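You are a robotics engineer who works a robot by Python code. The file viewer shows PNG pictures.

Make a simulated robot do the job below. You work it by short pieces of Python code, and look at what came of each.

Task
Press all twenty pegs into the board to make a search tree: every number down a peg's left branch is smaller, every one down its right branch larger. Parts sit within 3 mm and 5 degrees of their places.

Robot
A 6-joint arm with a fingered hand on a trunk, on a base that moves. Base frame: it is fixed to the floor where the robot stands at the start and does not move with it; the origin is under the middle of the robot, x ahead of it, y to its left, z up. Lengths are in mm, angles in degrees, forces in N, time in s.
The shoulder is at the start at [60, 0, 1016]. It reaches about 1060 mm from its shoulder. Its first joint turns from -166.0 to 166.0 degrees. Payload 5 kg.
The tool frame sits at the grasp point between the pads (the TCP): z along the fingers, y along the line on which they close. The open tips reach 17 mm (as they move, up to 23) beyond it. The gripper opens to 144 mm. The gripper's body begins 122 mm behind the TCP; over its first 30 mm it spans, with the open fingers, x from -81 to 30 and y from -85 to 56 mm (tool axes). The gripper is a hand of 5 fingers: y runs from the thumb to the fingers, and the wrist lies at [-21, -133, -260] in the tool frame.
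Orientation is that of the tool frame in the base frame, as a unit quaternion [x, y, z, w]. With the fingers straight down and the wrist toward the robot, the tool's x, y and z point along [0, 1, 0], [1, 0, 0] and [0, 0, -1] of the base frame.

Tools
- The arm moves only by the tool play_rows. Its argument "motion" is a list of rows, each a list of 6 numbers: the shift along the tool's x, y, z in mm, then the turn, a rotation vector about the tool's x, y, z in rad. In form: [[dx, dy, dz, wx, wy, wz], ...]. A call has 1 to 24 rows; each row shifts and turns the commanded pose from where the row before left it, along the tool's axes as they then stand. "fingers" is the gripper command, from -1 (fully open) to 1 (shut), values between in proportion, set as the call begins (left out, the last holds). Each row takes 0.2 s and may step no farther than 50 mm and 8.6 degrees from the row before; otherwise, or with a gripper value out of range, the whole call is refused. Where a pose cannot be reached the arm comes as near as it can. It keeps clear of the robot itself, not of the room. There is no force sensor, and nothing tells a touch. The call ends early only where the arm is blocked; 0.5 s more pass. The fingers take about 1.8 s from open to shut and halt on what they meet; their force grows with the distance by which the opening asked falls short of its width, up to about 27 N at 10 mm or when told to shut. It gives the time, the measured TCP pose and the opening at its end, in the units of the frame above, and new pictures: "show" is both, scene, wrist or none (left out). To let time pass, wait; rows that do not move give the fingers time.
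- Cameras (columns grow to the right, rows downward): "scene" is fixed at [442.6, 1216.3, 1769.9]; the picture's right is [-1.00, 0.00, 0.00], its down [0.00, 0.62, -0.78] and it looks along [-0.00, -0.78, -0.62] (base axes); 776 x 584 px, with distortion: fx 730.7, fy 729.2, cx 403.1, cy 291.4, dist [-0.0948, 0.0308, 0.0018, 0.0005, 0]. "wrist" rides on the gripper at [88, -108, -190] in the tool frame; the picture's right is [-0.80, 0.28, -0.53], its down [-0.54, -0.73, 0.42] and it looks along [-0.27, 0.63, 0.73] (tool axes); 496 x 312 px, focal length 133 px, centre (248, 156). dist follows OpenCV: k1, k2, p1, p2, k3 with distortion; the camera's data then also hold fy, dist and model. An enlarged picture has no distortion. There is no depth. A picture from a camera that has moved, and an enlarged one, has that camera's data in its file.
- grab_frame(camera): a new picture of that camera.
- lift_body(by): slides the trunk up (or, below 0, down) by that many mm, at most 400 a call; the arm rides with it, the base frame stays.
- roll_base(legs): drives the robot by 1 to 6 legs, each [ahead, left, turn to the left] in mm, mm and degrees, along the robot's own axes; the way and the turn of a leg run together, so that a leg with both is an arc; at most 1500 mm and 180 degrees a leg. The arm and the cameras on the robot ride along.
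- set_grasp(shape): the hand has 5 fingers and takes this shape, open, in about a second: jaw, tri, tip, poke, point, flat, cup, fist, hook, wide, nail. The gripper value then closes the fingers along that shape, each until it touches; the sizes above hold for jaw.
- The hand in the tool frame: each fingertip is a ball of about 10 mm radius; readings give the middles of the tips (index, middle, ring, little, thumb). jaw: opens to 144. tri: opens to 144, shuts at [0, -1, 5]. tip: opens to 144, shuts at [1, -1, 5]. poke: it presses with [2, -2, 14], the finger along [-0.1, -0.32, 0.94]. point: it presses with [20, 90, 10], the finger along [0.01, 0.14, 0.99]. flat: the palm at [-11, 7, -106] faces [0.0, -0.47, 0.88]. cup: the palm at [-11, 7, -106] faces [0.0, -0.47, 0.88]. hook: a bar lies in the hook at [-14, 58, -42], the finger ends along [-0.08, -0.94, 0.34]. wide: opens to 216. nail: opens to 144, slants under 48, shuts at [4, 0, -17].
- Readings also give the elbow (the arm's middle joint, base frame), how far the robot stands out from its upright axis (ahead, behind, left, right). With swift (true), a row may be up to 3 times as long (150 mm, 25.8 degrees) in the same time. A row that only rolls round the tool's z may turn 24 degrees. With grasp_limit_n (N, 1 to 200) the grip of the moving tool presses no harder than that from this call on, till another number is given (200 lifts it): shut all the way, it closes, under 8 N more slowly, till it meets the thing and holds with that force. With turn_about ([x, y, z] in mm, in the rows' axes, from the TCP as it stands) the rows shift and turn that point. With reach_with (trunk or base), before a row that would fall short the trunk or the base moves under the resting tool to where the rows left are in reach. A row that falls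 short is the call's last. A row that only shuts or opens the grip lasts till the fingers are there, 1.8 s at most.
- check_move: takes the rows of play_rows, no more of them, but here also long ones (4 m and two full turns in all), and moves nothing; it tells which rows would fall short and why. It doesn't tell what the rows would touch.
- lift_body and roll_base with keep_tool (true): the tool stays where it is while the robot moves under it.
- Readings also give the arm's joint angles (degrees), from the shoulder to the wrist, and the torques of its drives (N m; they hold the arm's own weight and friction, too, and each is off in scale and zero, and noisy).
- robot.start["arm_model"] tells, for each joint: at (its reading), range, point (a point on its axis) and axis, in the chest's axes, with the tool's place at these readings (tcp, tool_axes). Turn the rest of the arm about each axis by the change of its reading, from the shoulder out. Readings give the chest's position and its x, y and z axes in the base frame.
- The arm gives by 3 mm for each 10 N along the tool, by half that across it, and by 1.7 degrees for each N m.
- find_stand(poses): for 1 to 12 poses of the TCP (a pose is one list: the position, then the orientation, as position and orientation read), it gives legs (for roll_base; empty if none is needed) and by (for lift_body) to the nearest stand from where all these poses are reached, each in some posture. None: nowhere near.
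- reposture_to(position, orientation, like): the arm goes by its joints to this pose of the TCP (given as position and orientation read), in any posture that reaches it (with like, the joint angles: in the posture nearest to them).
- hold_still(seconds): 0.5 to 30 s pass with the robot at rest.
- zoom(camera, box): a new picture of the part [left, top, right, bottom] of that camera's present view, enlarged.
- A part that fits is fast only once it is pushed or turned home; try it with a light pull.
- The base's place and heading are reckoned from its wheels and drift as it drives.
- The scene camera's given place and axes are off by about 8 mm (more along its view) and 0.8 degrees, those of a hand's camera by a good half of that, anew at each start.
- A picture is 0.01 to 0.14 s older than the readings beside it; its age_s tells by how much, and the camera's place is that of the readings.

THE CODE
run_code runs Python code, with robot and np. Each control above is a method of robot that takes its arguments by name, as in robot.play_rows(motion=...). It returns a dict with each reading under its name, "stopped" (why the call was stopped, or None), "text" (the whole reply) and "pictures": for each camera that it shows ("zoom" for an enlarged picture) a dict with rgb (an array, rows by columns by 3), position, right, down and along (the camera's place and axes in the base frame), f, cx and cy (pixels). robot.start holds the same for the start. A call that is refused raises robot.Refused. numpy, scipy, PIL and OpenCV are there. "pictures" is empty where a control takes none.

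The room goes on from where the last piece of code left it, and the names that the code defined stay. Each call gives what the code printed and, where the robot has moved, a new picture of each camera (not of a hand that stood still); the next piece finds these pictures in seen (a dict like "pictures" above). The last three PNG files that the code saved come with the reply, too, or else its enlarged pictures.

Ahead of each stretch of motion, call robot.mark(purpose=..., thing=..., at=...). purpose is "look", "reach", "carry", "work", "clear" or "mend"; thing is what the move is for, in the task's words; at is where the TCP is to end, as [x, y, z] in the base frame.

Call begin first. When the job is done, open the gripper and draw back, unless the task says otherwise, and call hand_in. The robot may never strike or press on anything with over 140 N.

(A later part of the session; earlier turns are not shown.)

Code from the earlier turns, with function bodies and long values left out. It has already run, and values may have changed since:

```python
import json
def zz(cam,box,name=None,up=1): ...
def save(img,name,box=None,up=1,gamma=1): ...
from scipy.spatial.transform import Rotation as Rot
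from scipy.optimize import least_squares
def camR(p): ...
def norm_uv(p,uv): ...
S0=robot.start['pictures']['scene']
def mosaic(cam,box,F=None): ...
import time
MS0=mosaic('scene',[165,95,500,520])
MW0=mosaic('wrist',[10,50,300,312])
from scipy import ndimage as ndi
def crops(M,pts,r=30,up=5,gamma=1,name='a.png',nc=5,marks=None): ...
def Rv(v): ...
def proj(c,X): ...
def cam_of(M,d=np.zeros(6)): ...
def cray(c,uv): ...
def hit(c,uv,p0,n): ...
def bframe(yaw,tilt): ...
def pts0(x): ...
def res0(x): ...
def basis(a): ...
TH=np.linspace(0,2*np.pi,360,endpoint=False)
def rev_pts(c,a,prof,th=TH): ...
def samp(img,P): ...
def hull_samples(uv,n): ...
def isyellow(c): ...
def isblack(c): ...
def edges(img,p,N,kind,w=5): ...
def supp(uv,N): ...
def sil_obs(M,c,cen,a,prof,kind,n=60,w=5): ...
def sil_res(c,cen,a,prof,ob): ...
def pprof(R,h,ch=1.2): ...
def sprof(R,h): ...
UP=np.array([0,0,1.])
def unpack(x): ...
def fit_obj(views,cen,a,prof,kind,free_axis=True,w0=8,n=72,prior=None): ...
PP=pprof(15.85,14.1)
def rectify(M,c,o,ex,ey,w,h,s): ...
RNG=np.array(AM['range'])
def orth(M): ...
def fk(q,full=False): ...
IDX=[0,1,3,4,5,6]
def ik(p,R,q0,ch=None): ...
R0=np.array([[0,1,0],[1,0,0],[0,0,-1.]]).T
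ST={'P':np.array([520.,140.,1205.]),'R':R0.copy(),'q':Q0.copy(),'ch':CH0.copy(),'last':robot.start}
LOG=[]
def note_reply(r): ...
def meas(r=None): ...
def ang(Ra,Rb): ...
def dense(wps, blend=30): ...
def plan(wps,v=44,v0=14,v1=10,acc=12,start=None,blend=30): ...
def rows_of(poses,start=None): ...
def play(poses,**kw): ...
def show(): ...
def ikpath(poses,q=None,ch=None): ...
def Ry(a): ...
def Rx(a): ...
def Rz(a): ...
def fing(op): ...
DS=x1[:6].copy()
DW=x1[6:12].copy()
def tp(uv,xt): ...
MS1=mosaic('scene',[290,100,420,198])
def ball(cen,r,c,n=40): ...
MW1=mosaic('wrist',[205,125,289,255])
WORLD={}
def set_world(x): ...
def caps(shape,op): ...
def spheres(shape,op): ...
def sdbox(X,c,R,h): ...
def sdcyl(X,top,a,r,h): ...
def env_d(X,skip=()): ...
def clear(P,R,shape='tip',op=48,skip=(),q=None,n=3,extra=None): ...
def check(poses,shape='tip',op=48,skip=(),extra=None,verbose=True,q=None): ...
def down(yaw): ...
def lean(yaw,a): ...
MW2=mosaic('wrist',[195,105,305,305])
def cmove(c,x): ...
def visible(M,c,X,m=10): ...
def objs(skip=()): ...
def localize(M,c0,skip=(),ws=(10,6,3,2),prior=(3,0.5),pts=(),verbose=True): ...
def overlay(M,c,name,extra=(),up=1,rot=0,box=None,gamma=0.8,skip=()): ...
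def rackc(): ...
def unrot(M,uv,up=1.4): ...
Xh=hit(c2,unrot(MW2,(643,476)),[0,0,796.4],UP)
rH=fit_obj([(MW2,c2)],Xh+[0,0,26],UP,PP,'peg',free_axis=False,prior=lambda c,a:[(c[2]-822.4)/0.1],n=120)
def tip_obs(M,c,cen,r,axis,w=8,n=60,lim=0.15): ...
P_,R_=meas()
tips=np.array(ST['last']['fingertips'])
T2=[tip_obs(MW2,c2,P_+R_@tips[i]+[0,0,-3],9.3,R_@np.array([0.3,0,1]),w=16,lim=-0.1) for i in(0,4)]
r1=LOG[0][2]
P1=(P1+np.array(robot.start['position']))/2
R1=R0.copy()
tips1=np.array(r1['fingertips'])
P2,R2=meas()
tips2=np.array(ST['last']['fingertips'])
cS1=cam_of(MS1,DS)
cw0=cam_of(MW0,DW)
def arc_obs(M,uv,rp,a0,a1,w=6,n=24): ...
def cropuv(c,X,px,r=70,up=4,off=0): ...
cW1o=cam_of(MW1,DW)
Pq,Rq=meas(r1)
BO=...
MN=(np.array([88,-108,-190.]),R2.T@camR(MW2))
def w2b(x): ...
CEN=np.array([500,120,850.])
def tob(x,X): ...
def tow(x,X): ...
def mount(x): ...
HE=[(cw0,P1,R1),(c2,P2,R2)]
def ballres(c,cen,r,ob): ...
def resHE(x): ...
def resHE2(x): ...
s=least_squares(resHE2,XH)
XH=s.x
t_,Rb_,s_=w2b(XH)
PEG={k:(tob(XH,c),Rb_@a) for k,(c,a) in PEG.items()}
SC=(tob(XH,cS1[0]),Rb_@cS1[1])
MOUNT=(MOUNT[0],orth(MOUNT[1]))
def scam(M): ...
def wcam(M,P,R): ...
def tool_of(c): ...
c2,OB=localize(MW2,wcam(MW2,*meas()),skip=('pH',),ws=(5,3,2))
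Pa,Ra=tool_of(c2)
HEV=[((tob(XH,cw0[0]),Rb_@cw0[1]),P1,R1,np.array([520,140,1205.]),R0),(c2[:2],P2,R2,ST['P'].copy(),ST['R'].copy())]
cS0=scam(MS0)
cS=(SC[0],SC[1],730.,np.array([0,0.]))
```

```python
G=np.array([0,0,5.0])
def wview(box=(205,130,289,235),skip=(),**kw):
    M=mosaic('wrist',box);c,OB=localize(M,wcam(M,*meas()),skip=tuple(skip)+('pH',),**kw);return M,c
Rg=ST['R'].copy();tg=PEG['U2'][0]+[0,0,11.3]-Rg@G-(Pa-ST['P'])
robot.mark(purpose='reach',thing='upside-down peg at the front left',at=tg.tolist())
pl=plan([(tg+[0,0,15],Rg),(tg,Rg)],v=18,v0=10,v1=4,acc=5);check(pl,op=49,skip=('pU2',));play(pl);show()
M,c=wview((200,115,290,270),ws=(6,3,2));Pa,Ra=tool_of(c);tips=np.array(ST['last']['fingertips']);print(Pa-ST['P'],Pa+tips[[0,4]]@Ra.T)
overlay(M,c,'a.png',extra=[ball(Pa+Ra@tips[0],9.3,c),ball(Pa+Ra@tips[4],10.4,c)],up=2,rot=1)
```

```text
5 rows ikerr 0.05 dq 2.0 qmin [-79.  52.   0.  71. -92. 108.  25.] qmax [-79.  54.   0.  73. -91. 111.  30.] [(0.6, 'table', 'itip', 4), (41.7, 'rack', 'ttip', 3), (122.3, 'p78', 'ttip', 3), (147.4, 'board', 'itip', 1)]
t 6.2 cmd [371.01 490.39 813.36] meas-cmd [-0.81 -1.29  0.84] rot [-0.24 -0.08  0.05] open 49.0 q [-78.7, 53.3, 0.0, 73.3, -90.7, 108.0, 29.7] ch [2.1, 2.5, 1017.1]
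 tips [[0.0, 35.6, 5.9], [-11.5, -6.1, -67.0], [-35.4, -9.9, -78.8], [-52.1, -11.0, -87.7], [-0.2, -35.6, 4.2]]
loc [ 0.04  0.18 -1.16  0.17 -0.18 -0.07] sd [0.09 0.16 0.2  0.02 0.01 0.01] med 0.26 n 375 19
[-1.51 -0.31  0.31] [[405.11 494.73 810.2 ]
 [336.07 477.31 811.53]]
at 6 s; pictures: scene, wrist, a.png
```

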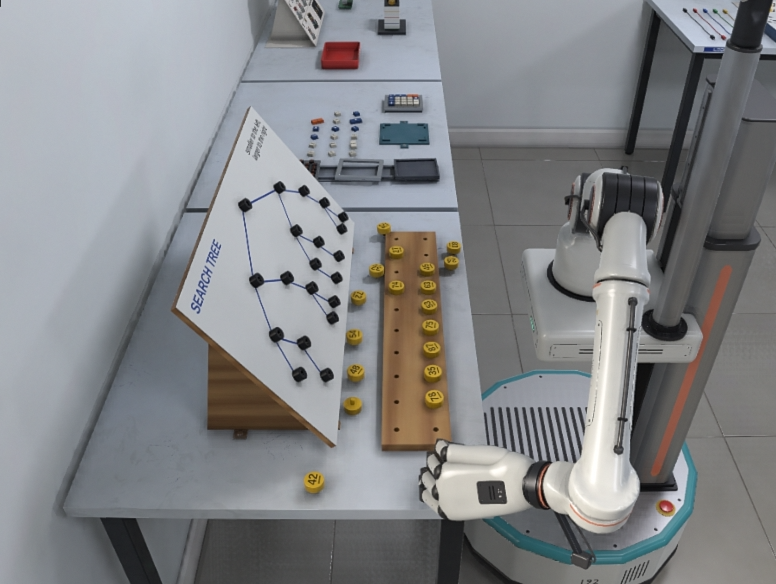

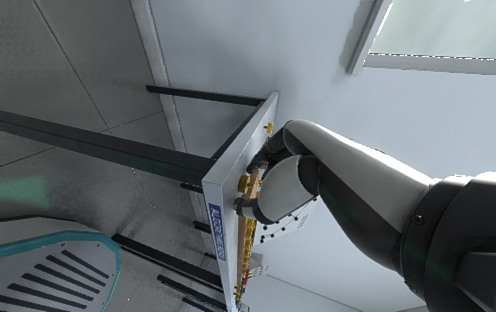

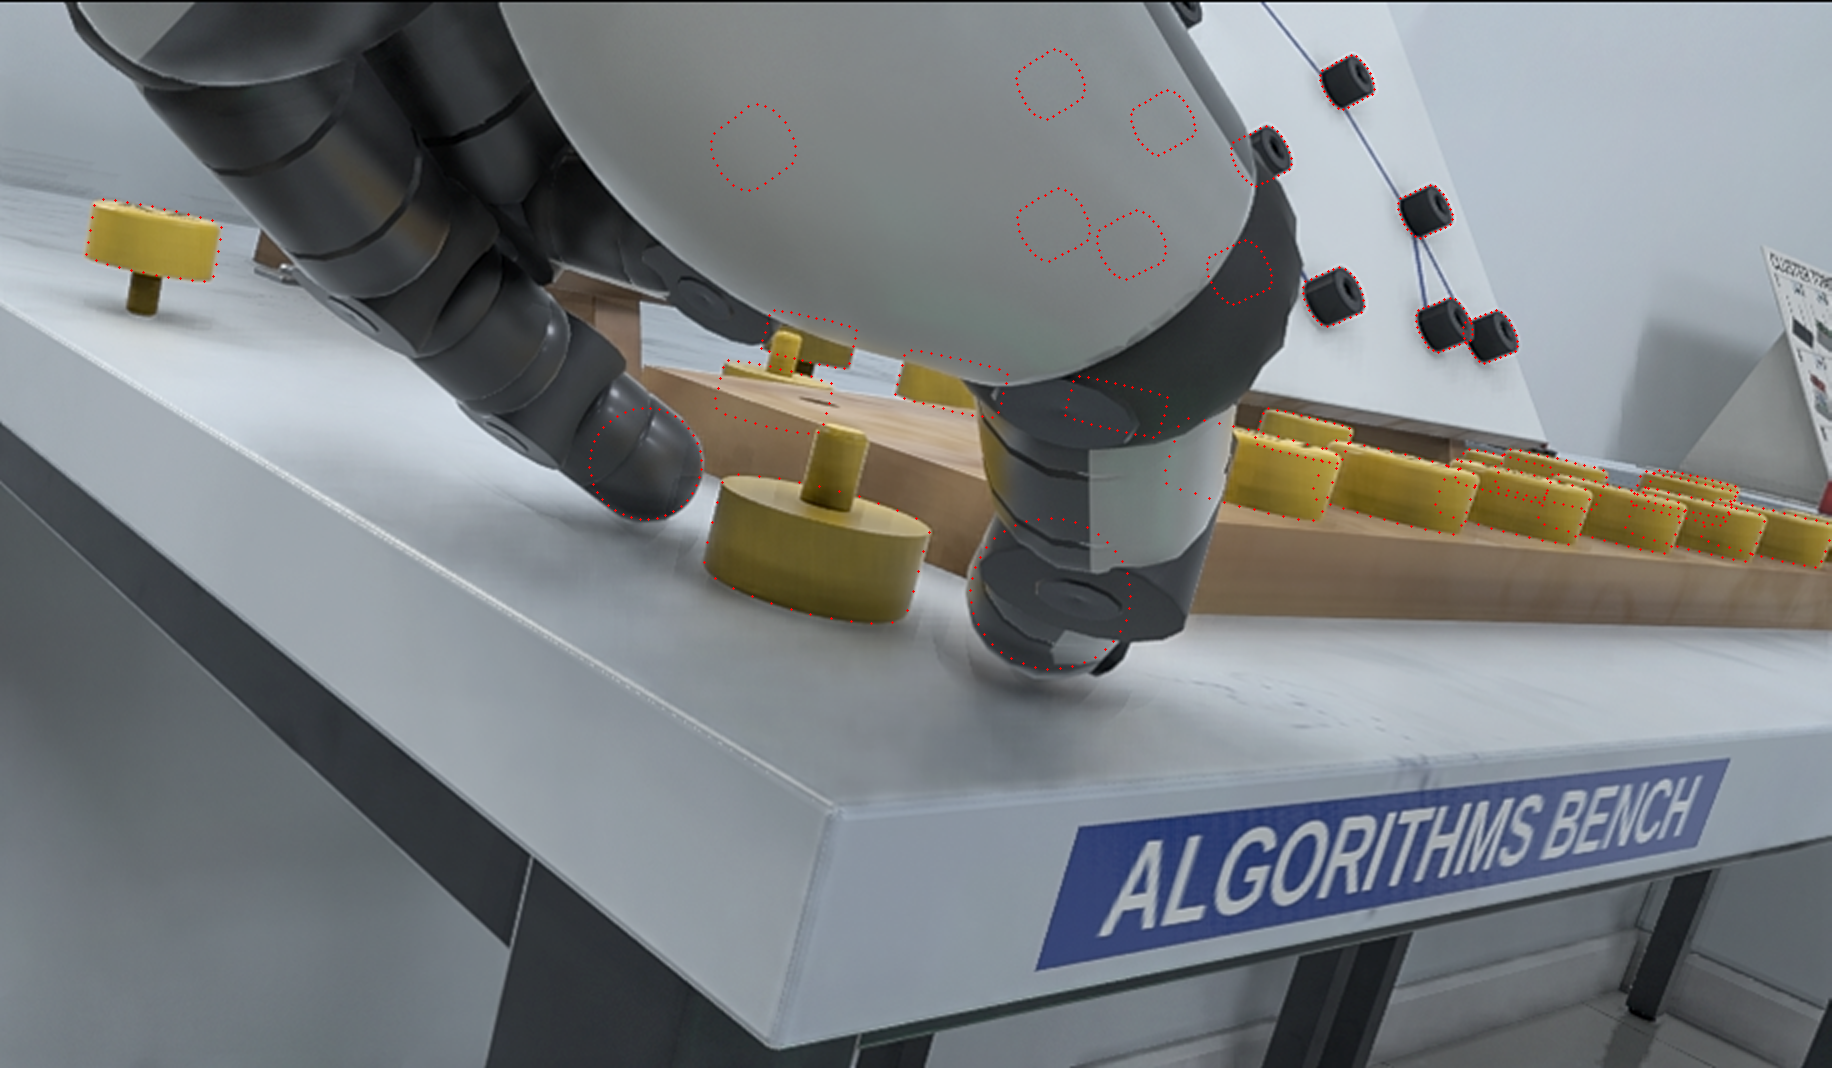

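```python
HEV.append((c[:2],*meas(),ST['P'].copy(),ST['R'].copy()))
def grip(f=1.0,limit=None):
    kw={'grasp_limit_n':limit} if limit else {}
    r=robot.play_rows(motion=[[0,0,0,0,0,0]],fingers=f,**kw);note_reply(r);return r
robot.mark(purpose='reach',thing='upside-down peg at the front left',at=ST['P'].tolist())
grip(1.0,15);show()
M,c=wview((200,115,290,270),ws=(6,3,2),skip=('pU2',));Pa,Ra=tool_of(c);tips=np.array(ST['last']['fingertips']);print(Pa-ST['P'],Pa+tips[[0,4]]@Ra.T)
overlay(M,c,'a.png',extra=[ball(Pa+Ra@tips[0],9.3,c),ball(Pa+Ra@tips[4],10.4,c)],up=2,rot=1)
```

```text
t 7.9 cmd [371.01 490.39 813.36] meas-cmd [-0.81 -1.19  1.34] rot [-0.08  0.13  0.05] open 26.3 q [-78.7, 53.2, 0.0, 73.4, -90.6, 108.0, 29.8] ch [2.1, 2.4, 1017.1]
 tips [[1.1, 21.2, 6.6], [-12.4, -3.9, -73.9], [-34.7, -9.9, -85.5], [-50.6, -9.2, -94.7], [0.8, -26.3, 3.8]]
loc [ 2.94  0.11 -1.33  0.09 -0.43 -0.25] sd [0.16 0.23 0.23 0.02 0.02 0.02] med 0.38 n 390 18
[-1.29 -0.18  2.87] [[391.38 491.12 811.31]
 [344.99 480.8  813.67]]
at 8 s; pictures: scene, wrist, a.png
```

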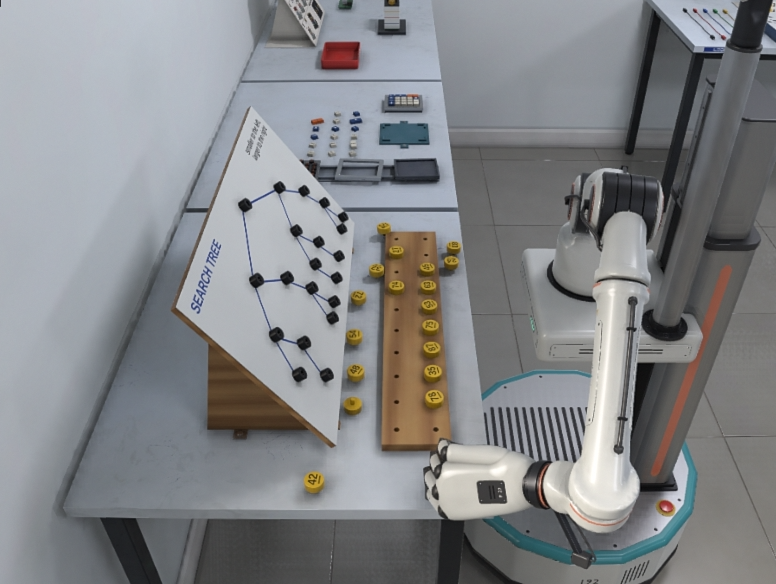

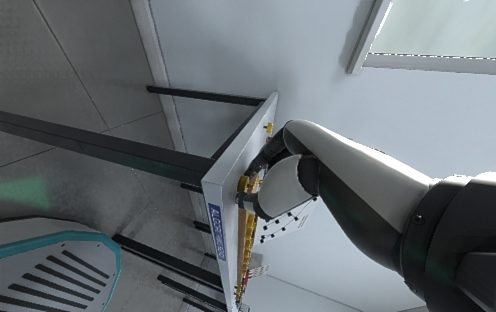

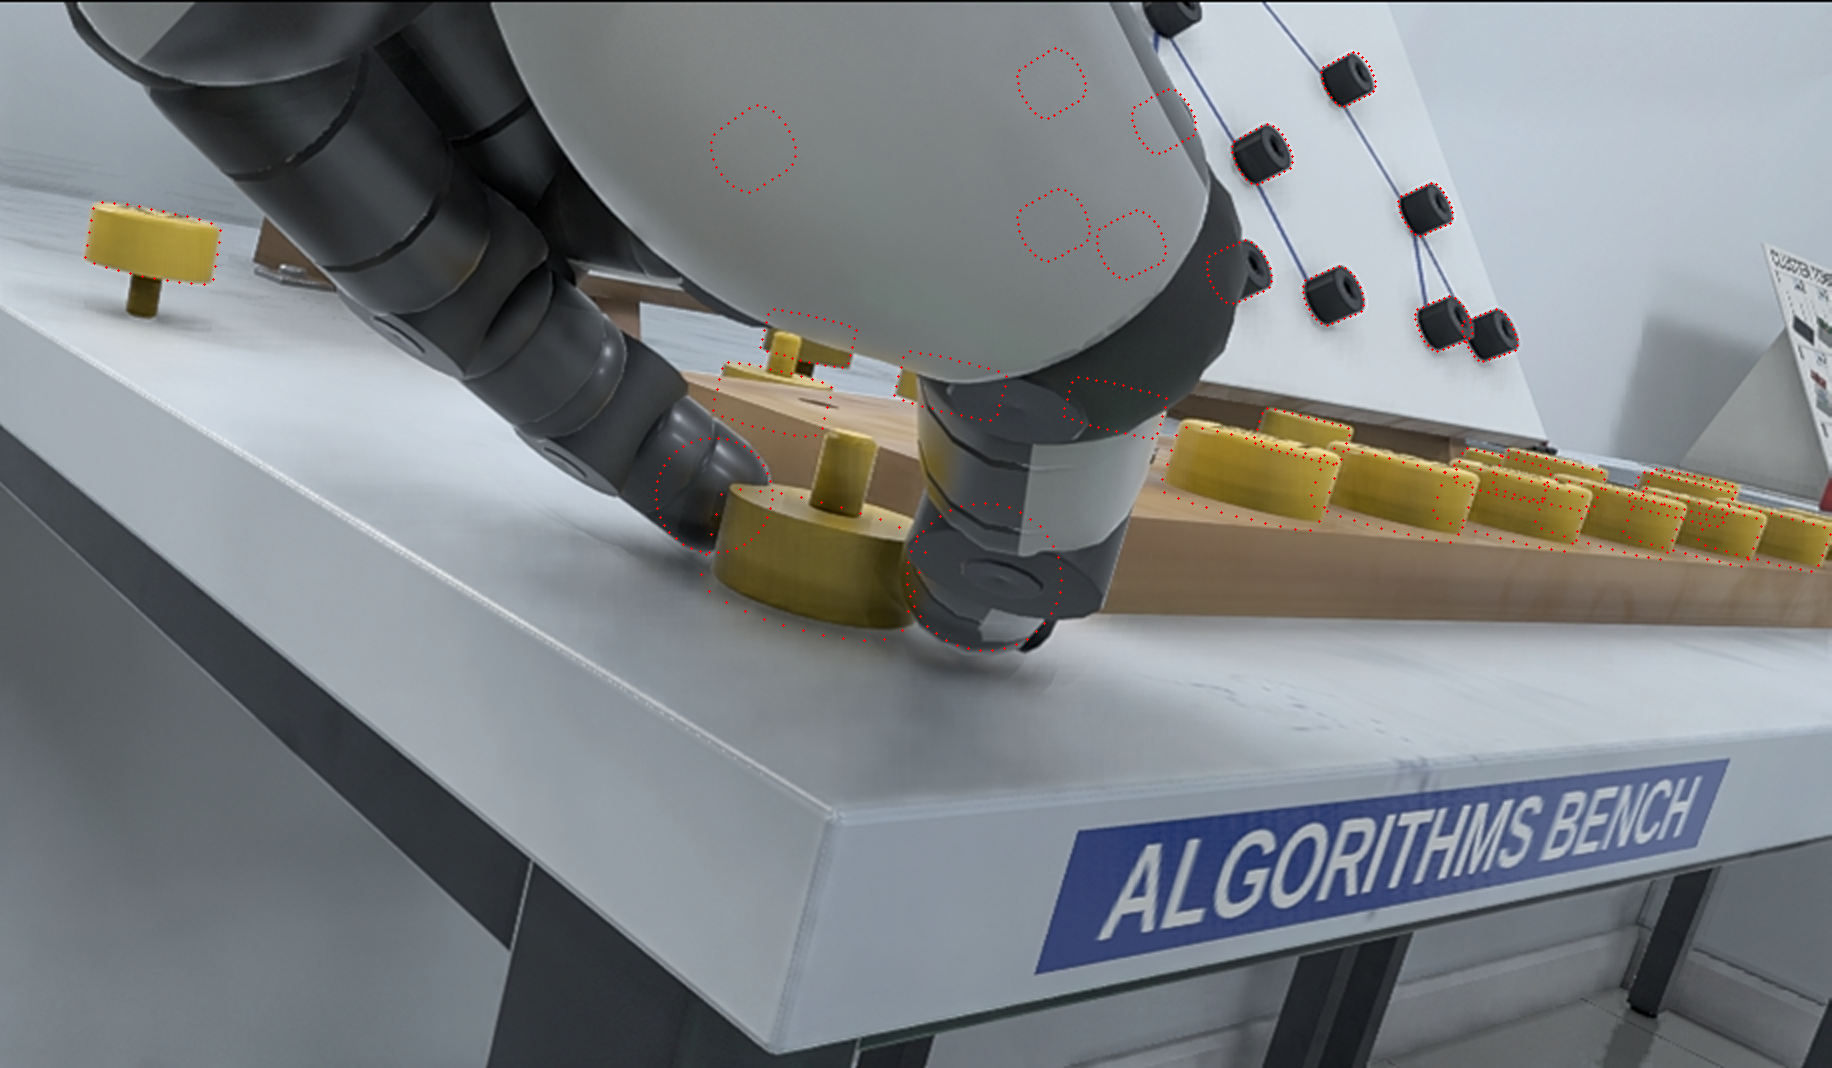

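```python
Gp=np.array([1.0,-2.5,5.2])
def pose_at(X,R,g=None): return (np.array(X,float)-R@(Gp if g is None else g),R)
X0_=ST['P']+ST['R']@Gp;zt=WORLD['zt']
Xs=np.array([372,508,zt+16+6])
wps=[pose_at(X0_+[0,0,16],lean(15,54))+(12,),pose_at([371,500,zt+40],lean(8,10))+(100,),pose_at(Xs,lean(0,-35))]
pl=plan(wps,v=40,v0=8,v1=12);check(pl,op=28,skip=('pU2',))
robot.mark(purpose='carry',thing='upside-down peg, to turn it over',at=pl[-1][0].tolist())
play(pl);show()
def sview(X,n=1):
    u=proj((SC[0],SC[1],1.,np.zeros(2)),np.array(X));r2=u@u;k=S0['dist'];u=u*(1+k[0]*r2+k[1]*r2*r2);u=u*[730.7,729.2]+[403.1,291.4]
    x0=int(np.clip(u[0]-65,0,776-130));y0=int(np.clip(u[1]-49,0,584-98));M=zz('scene',[x0,y0,x0+130,y0+98]);return M,scam(M)
Ms,csx=sview(Xs);save(Ms['rgb'],'a.png',up=1.5)
Mw=mosaic('wrist',(205,155,289,208));save(Mw['rgb'],'b.png',up=2)
```

```text
16 rows ikerr 0.03 dq 24.0 qmin [ -79.   14.    0.   73. -132.   25.   30.] qmax [-62.  53.   0. 133. -65. 108. 187.] [(8.3, 'table', 'itip', 0), (16.5, 'rack', 'l2', 15), (42.5, 'p78', 'l3', 15), (90.0, 'p35', 'palm', 15), (129.3, 'board', 'm2', 11)]
t 11.3 cmd [374.5  504.2  825.21] meas-cmd [-1.6  -0.9   5.39] rot [-3.15  0.15  0.05] open 26.1 q [-62.4, 13.4, 0.0, 130.9, -118.0, 24.5, 172.4] ch [1.0, 1.7, 1014.8]
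 tips [[1.1, 21.2, 6.6], [-12.5, -3.5, -84.3], [-36.2, -5.8, -92.9], [-52.4, -7.9, -99.6], [0.8, -26.3, 3.8]]
at 11 s; pictures: scene, wrist, a.png, b.png
```

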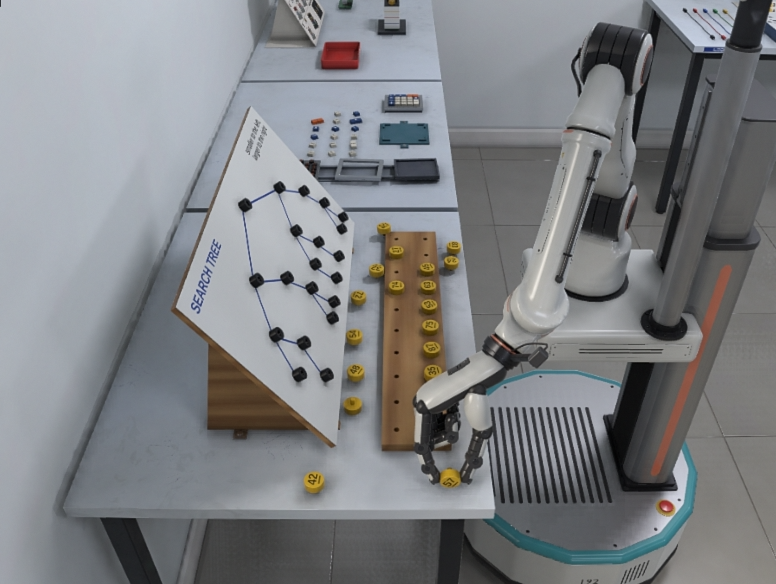

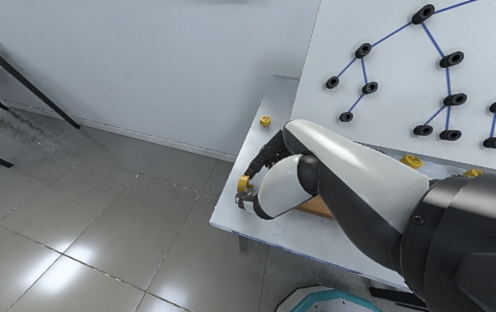

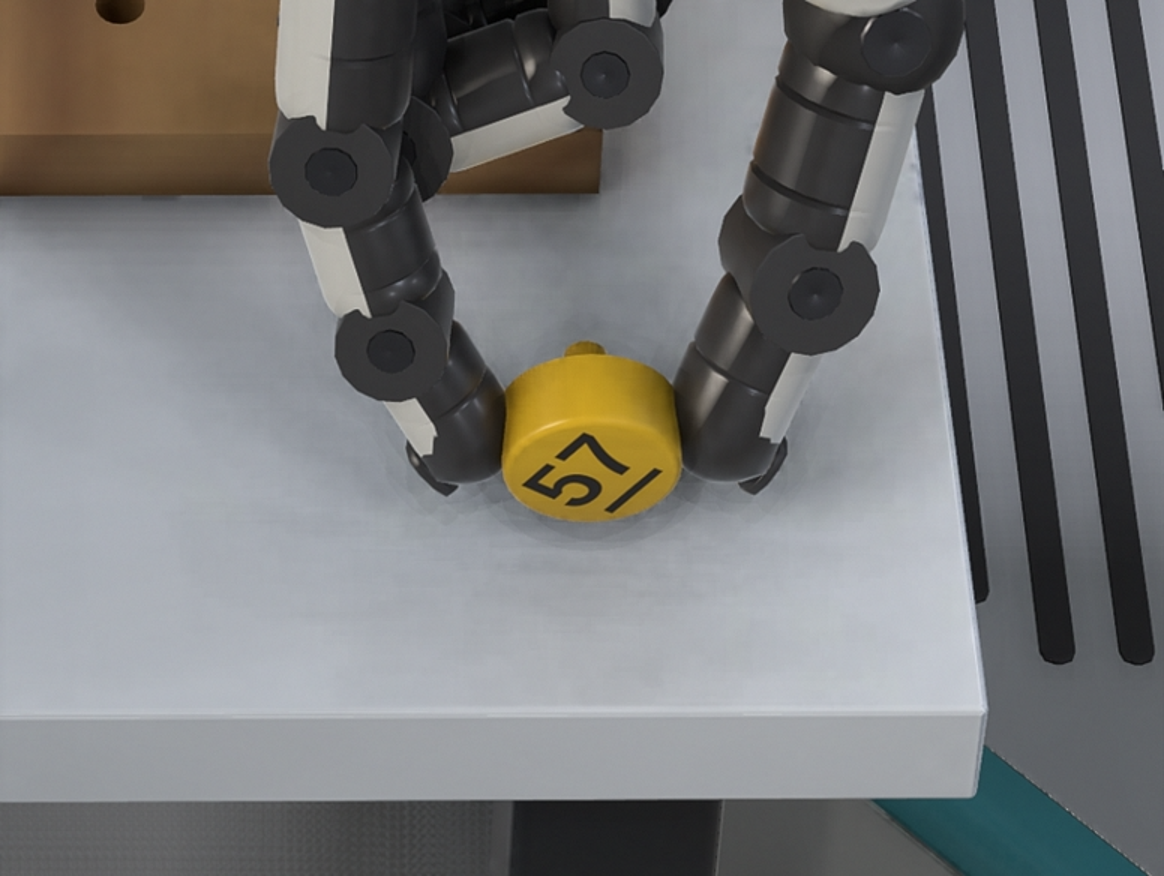

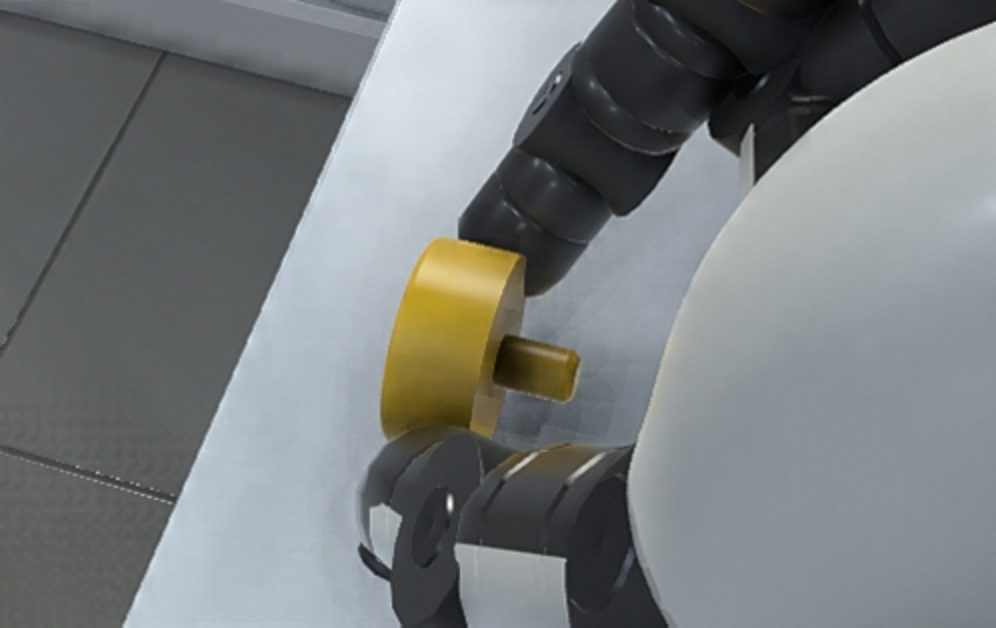

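```python
print(ST['last']['text']);Pm,Rm=meas()
PEG.pop('U2')
Mw=mosaic('wrist',(215,60,400,208));cwx,OB=localize(Mw,wcam(Mw,Pm,Rm),skip=('pH',),ws=(6,3,2));Pa,Ra=tool_of(cwx);print(Pa-Pm,np.degrees(Rot.from_matrix(Ra@Rm.T).as_rotvec()),OB.keys())
a0=Ra@np.array([np.sin(np.radians(55)),0,np.cos(np.radians(55))]);c0=Pa+Ra@Gp+a0*11
r=fit_obj([(Ms,csx),(Mw,cwx)],c0,a0,PP,'peg',w0=10,n=100);print(r[0],r[1],r[3],r[4],'tool',(r[0]-Pa)@Ra,r[1]@Ra)
pts=rev_pts(r[0],r[1],PP);print('lowest',pts[:,2].min()-zt)
crops(Ms,[proj(csx,r[0]-7*r[1])],r=100,up=3,name='a.png',nc=1,marks=[r[2][0][0]]);crops(Mw,[proj(cwx,r[0]-7*r[1])],r=100,up=3,name='b.png',nc=1,marks=[np.vstack([r[2][1][0],proj(cwx,rev_pts(r[0],r[1],[(4,-25),(3,-26)],TH[::15]))])])
print(robot.check_move(motion=[[0,0,0,0,0,0]])['text'])
```

```text
time_s: 11.3
position: [372.9, 503.3, 830.6]
orientation: [0.68, 0.68, 0.193, -0.195]
opening: 26.1
shape: tip
fingertips: [[1.1, 21.2, 6.6], [-12.5, -3.5, -84.3], [-36.2, -5.8, -92.9], [-52.4, -7.9, -99.6], [0.8, -26.3, 3.8]]
joint angles: [-62.4, 13.4, 0.0, 130.9, -118.0, 24.5, 172.4]
joint torques: [-1.6, -21.35, 0.67, -13.97, -0.78, 1.7, 0.03]
elbow: [115.3, 107.8, 1349.3]
out of reach, approached as far as the arm can: row 16 (row 16: joint 6 at its end (1 is at the shoulder); short by 3.0 mm and 3.0 degrees)
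joints allow a turn about the tool's z of: [0.0, 0.0]
trunk travel left (down, up): [-425.0, 165.0]
robot x, y, heading: [1.2, 1.9, 0.1]
stands out: [435.0, 319.0, 522.0, 319.0]
chest position: [1.0, 1.7, 1014.8]
chest axes: [[1.0, 0.0, -0.0002], [0.0, 1.0, -0.0015], [0.0002, 0.0015, 1.0]]
loc [ 0.22  1.16  1.43  0.03 -0.15 -0.06] sd [0.6  1.03 0.47 0.15 0.09 0.08] med 0.16 n 113 4
[ 0.06  0.3  -1.79] [ 0.08 -0.    0.14] dict_keys(['sLLL', 'sLLR', 'sLLRL', 'p42'])
[372.07 517.82 824.83] [-0.01  1.   -0.06] [0.05 0.04 0.07 0.17 0.23] 0.21524563798362806 tool [ 9.97 -0.83 10.9 ] [ 0.81 -0.01  0.58]
lowest 9.561588011210688
every row is in reach
fingertips at the last pose, as now bent (base frame): [[395.0, 507.0, 825.0], [371.0, 449.0, 894.0], [368.0, 424.0, 889.0], [366.0, 406.0, 887.0], [348.0, 506.0, 826.0]]
at 11 s; pictures: scene, wrist, a.png, b.png
```

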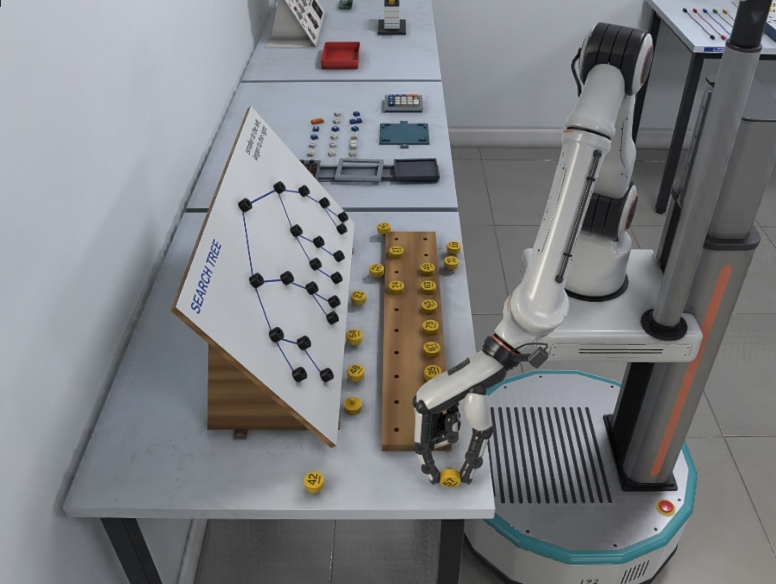

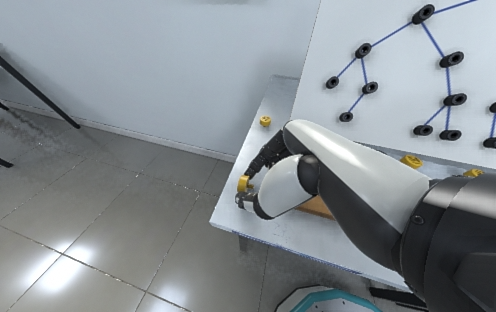

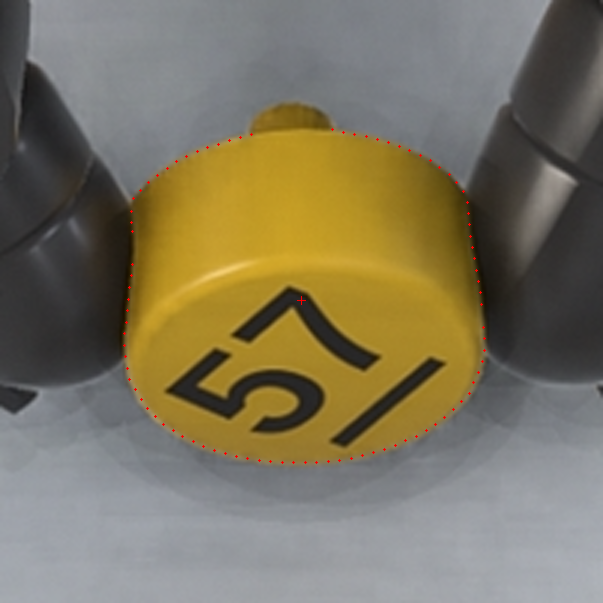

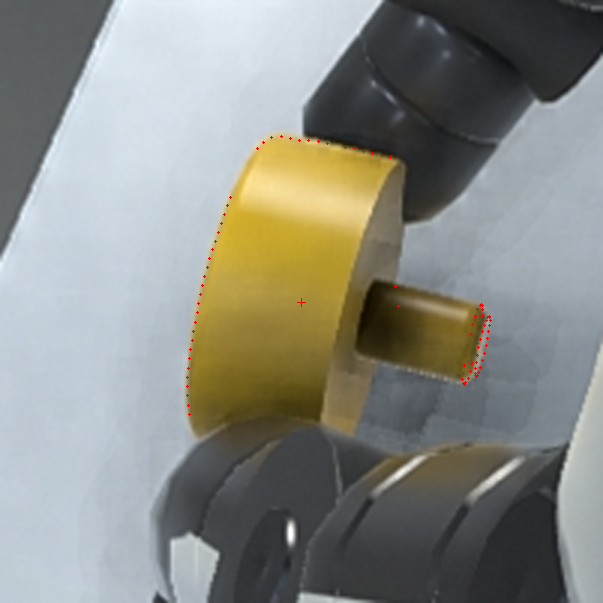

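```python
r=robot.check_move(motion=[[0,0,0,0,0,0]]);print({k:v for k,v in r.items() if k not in('text','pictures')})
import re
def get_cmd(n=14,seed=0):
    rng=np.random.default_rng(seed);A=[];Bq=[];tips=np.array(ST['last']['fingertips'])
    for i in range(n):
        dd=rng.uniform(-1,1,3)*(300 if i%2 else 3)
        t=robot.check_move(motion=[[*map(float,dd),0,0,0]])['text'];m=re.search(r'base frame\): (\[\[.*\]\])',t)
        if m: A.append(tips+dd);Bq.append(np.array(json.loads(m.group(1))))
    A=np.vstack(A);Bq=np.vstack(Bq);R=Rot.align_vectors(Bq-Bq.mean(0),A-A.mean(0))[0].as_matrix();P=Bq.mean(0)-R@A.mean(0)
    print('get_cmd n',len(A),'rms',np.std(A@R.T+P-Bq));return P,R
t=time.time();Pc,Rc=get_cmd();print(time.time()-t,Pc,Pc-Pm,np.degrees(Rot.from_matrix(Rc@Rm.T).as_rotvec()))
```

```text
{'stopped': None, 'every row is in reach': '', 'fingertips at the last pose, as now bent (base frame)': [[395.0, 507.0, 825.0], [371.0, 449.0, 894.0], [368.0, 424.0, 889.0], [366.0, 406.0, 887.0], [348.0, 506.0, 826.0]]}
get_cmd n 70 rms 0.45888354825926725
1.9849555492401123 [373.88 503.36 829.52] [ 0.98  0.06 -1.08] [ 0.04 -0.06  0.03]
at 11 s; pictures: scene, wrist
```

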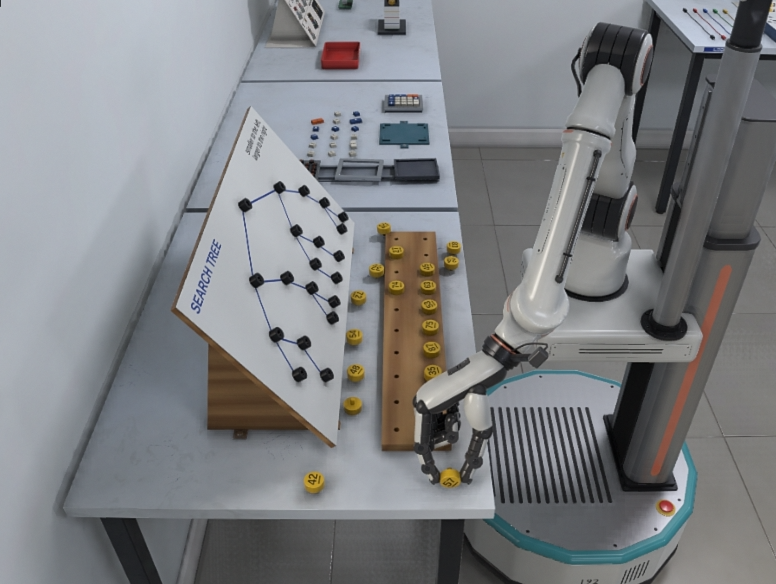

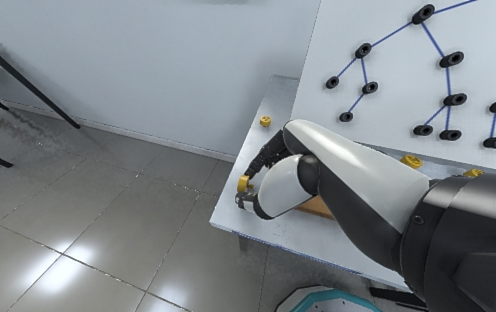

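```python
ST['P'],ST['R']=Pc,Rc
LIM=RNG.copy();LIM[2]=[-1,1]
def margin(Q): return np.minimum(Q-LIM[:,0],LIM[:,1]-Q)[...,IDX].min()
def play(poses,**kw):
    n=int(np.ceil(len(poses)/24));r=None
    for ch in np.array_split(np.arange(len(poses)),n):
        ps=[poses[i] for i in ch];rows=rows_of(ps);t=robot.check_move(motion=rows)['text']
        if 'every row is in reach' not in t: print(t);raise RuntimeError('not in reach')
        r=robot.play_rows(motion=rows,**kw);kw.pop('fingers',None)
        ST['P'],ST['R']=ps[-1][0].copy(),ps[-1][1].copy();note_reply(r)
        if r['stopped'] or 'out of reach' in r['text']: print('STOPPED',r['text']);ST['P'],ST['R']=get_cmd();raise RuntimeError('stopped')
    return r
def go(poses,shape='tip',op=48,skip=(),minc=2,extra=None,**kw):
    b,Q,E=check(poses,shape,op,skip,extra)
    assert E.max()<0.5 and margin(Q)>1.0,('limits',margin(Q))
    assert b[0][0]>=minc,'clearance'
    return play(poses,**kw)
Xn=Pc+Rc@Gp
for yaw,ln in((0,-31.5),(0,-30),(-5,-32),(5,-32),(-10,-33),(10,-33)):
    p_,R_=pose_at(Xn+[0,0,-9.3],lean(yaw,ln));print(yaw,ln,ik(p_,R_,ST['q'],ST['ch'])[0])
print(ik(Pc,Rc,ST['q'],ST['ch'])[0],ang(Rc,lean(0,-31.9)))
```

```text
0 -31.5 [ -62.67   14.77    0.    130.85 -119.86   25.41  173.98]
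0 -30 [ -63.05   14.8     0.    129.93 -114.08   25.35  167.7 ]
-5 -32 [ -65.08   15.34    0.    130.29 -112.85   30.    170.61]
5 -32 [ -59.92   14.47    0.    131.59 -133.48   21.36  183.97]
-10 -33 [ -67.34   16.14    0.    129.7  -108.52   34.69  170.03]
10 -33 [ -56.88   14.54    0.    132.11 -154.07   18.72  200.27]
[ -62.49   13.44    0.    130.98 -117.99   24.62  172.33] 0.12546316720425946
at 11 s; pictures: none, as the robot has not moved
```

```python
cT=(np.array([372.07,517.82,824.83])-Pc)@Rc;aT=np.array([-0.01,1,-0.06])@Rc;aT/=np.linalg.norm(aT)
p_,R_=pose_at(Xn+[0,0,-9],lean(0,-30));low=rev_pts(p_+R_@cT,R_@aT,PP)[:,2].min()-zt;p_[2]-=low-0.1;print(low)
robot.mark(purpose='carry',thing='peg 57, onto its rim',at=p_.tolist())
go(plan([(p_,R_)],v=6,v0=5,v1=2,acc=2),op=28);show()
robot.mark(purpose='clear',thing='peg 57',at=p_.tolist())
grip(fing(40));show()
Ms,csx=sview(Xs);save(Ms['rgb'],'a.png',up=1)
Mw=mosaic('wrist',(205,155,289,208));save(Mw['rgb'],'b.png',up=2)
```

```text
0.27541065292928124
3 rows ikerr 0.02 dq 2.2 qmin [ -63.   14.    0.  130. -116.   25.  168.] qmax [ -63.   15.    0.  131. -114.   25.  170.] [(7.4, 'table', 'itip', 2), (19.2, 'rack', 'l2', 2), (48.0, 'p78', 'l3', 2), (97.1, 'p35', 'l3', 2)]
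t 12.2 cmd [373.87 503.49 820.47] meas-cmd [0.83 0.41 0.53] rot [0.16 0.16 0.04] open 26.1 q [-62.7, 14.7, 0.0, 129.9, -114.5, 24.8, 168.3] ch [1.1, 1.8, 1014.7]
 tips [[1.1, 21.2, 6.6], [-12.5, -3.5, -84.3], [-36.2, -5.8, -92.9], [-52.4, -7.9, -99.6], [0.8, -26.3, 3.8]]
t 13.7 cmd [373.87 503.49 820.47] meas-cmd [0.73 0.41 0.73] rot [0.16 0.16 0.04] open 39.4 q [-62.7, 14.7, 0.0, 129.9, -114.6, 24.8, 168.4] ch [1.1, 1.8, 1014.8]
 tips [[0.2, 31.6, 6.1], [-11.6, -5.4, -70.9], [-35.2, -9.2, -80.4], [-52.4, -10.7, -89.3], [0.1, -31.7, 4.3]]
at 14 s; pictures: scene, wrist, a.png, b.png
```

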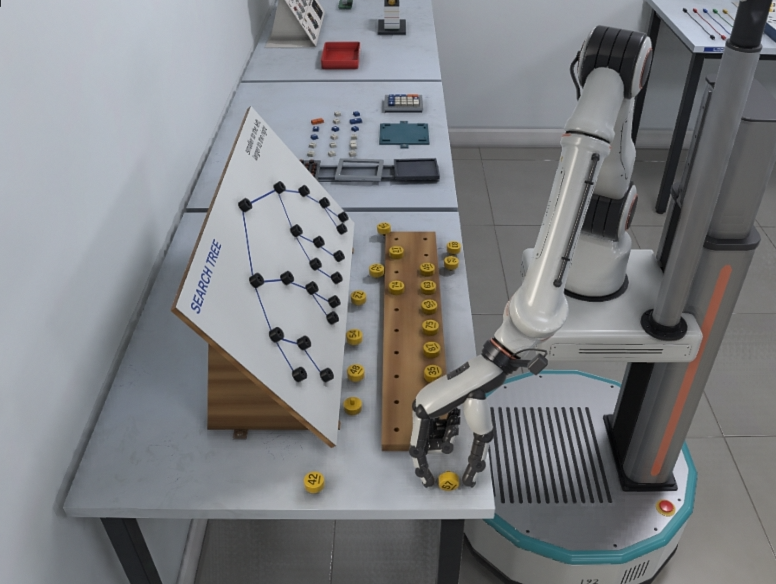

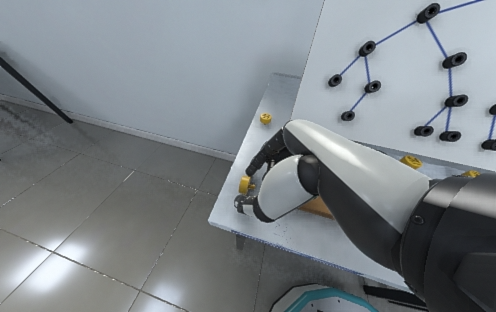

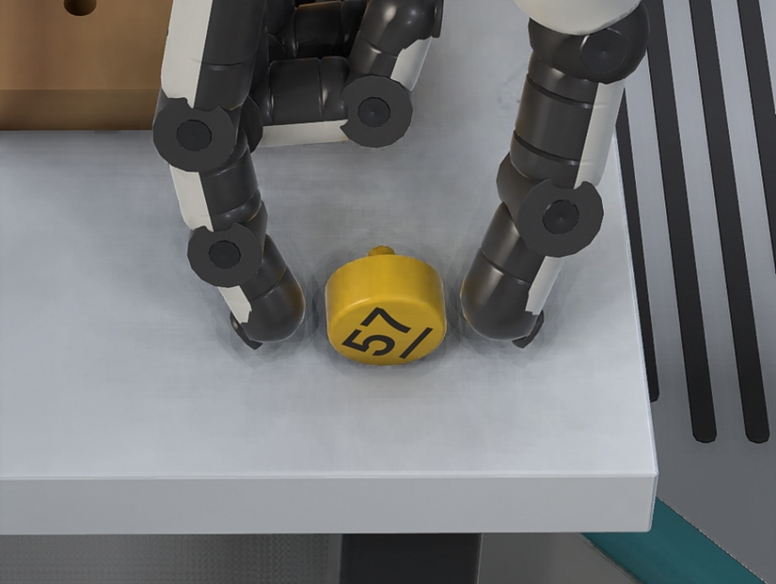

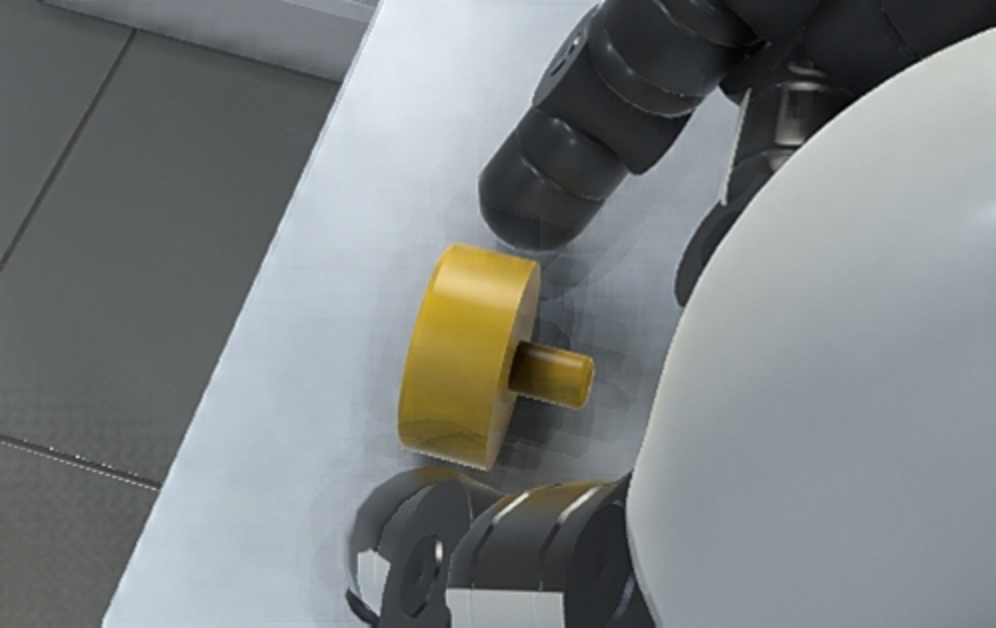

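```python
Pm,Rm=meas();Mw=mosaic('wrist',(215,60,400,208));cwx,OB=localize(Mw,wcam(Mw,Pm,Rm),skip=('pH',),ws=(6,3,2));Pa,Ra=tool_of(cwx);print(Pa-Pm,np.degrees(Rot.from_matrix(Ra@Rm.T).as_rotvec()))
Ms2,csx=sview(Xs)
r=fit_obj([(Ms,csx),(Mw,cwx)],[374,518,zt+16],[0,1,0],PP,'peg',w0=10,n=100);print(r[0],r[1],r[3],r[4],r[0][2]-zt)
r2=fit_obj([(Ms2,csx),(Mw,cwx)],[374,518,zt+16],[0,1,0],PP,'peg',w0=10,n=100);print(r2[0],robot.grab_frame(camera='scene')['text'])
PEG['57']=(r2[0],r2[1])
crops(Mw,[proj(cwx,r[0]-12*r[1])],r=80,up=6,name='b.png',nc=1,marks=[np.vstack([r[2][1][0],proj(cwx,rev_pts(r[0],r[1],[(4,-14),(4,-25),(3,-26)],TH[::10]))])])
pU1=PEG['U1'][0]+[0,0,11.0]
for yaw,ln in ((90,55),(80,55),(70,55),(90,50)):
    p_,R_=pose_at(pU1,lean(yaw,ln),G);q,e=ik(p_,R_,[-40,0,0,130,-60,40,60],ST['ch']);print(yaw,ln,q,clear(p_,R_,op=44,skip=('pU1',),q=q,n=5))
```

```text
loc [ 0.54  1.3  -0.14  0.05 -0.19 -0.01] sd [0.57 0.97 0.46 0.14 0.09 0.07] med 0.16 n 112 4
[-0.93 -0.08 -0.64] [0.15 0.   0.13]
[373.64 515.83 814.36] [-0.02  1.   -0.06] [0.04 0.05 0.07 0.18 0.24] 0.19205946164038323 14.837090500220143
[373.64 515.83 814.36] taken
90 55 [ -37.57   17.21    0.    139.53 -199.01   46.02  103.95] [(0.6, 'table', 'itip'), (3.3, 'rack', 'idip'), (13.2, 'p48', 'ttip'), (19.6, 'board', 'ttip'), (29.5, 'p78', 'palm')]
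80 55 [ -44.48   18.16    0.    137.91 -175.22   45.9    93.31] [(0.6, 'table', 'itip'), (4.2, 'rack', 'tmid'), (14.2, 'p48', 'ttip'), (17.1, 'board', 'itip'), (29.5, 'p78', 'tprox')]
70 55 [ -50.4    20.22    0.    134.34 -153.6    48.01   82.57] [(0.6, 'table', 'itip'), (1.9, 'rack', 'tmid'), (14.3, 'board', 'itip'), (16.9, 'p48', 'ttip'), (26.0, 'p78', 'tprox')]
90 50 [ -36.03   15.5     0.    137.65 -203.31   37.92  114.12] [(0.6, 'table', 'itip'), (7.8, 'rack', 'idip'), (13.2, 'p48', 'ttip'), (19.5, 'board', 'ttip'), (40.6, 'p78', 'palm')]
at 14 s; pictures: b.png
```

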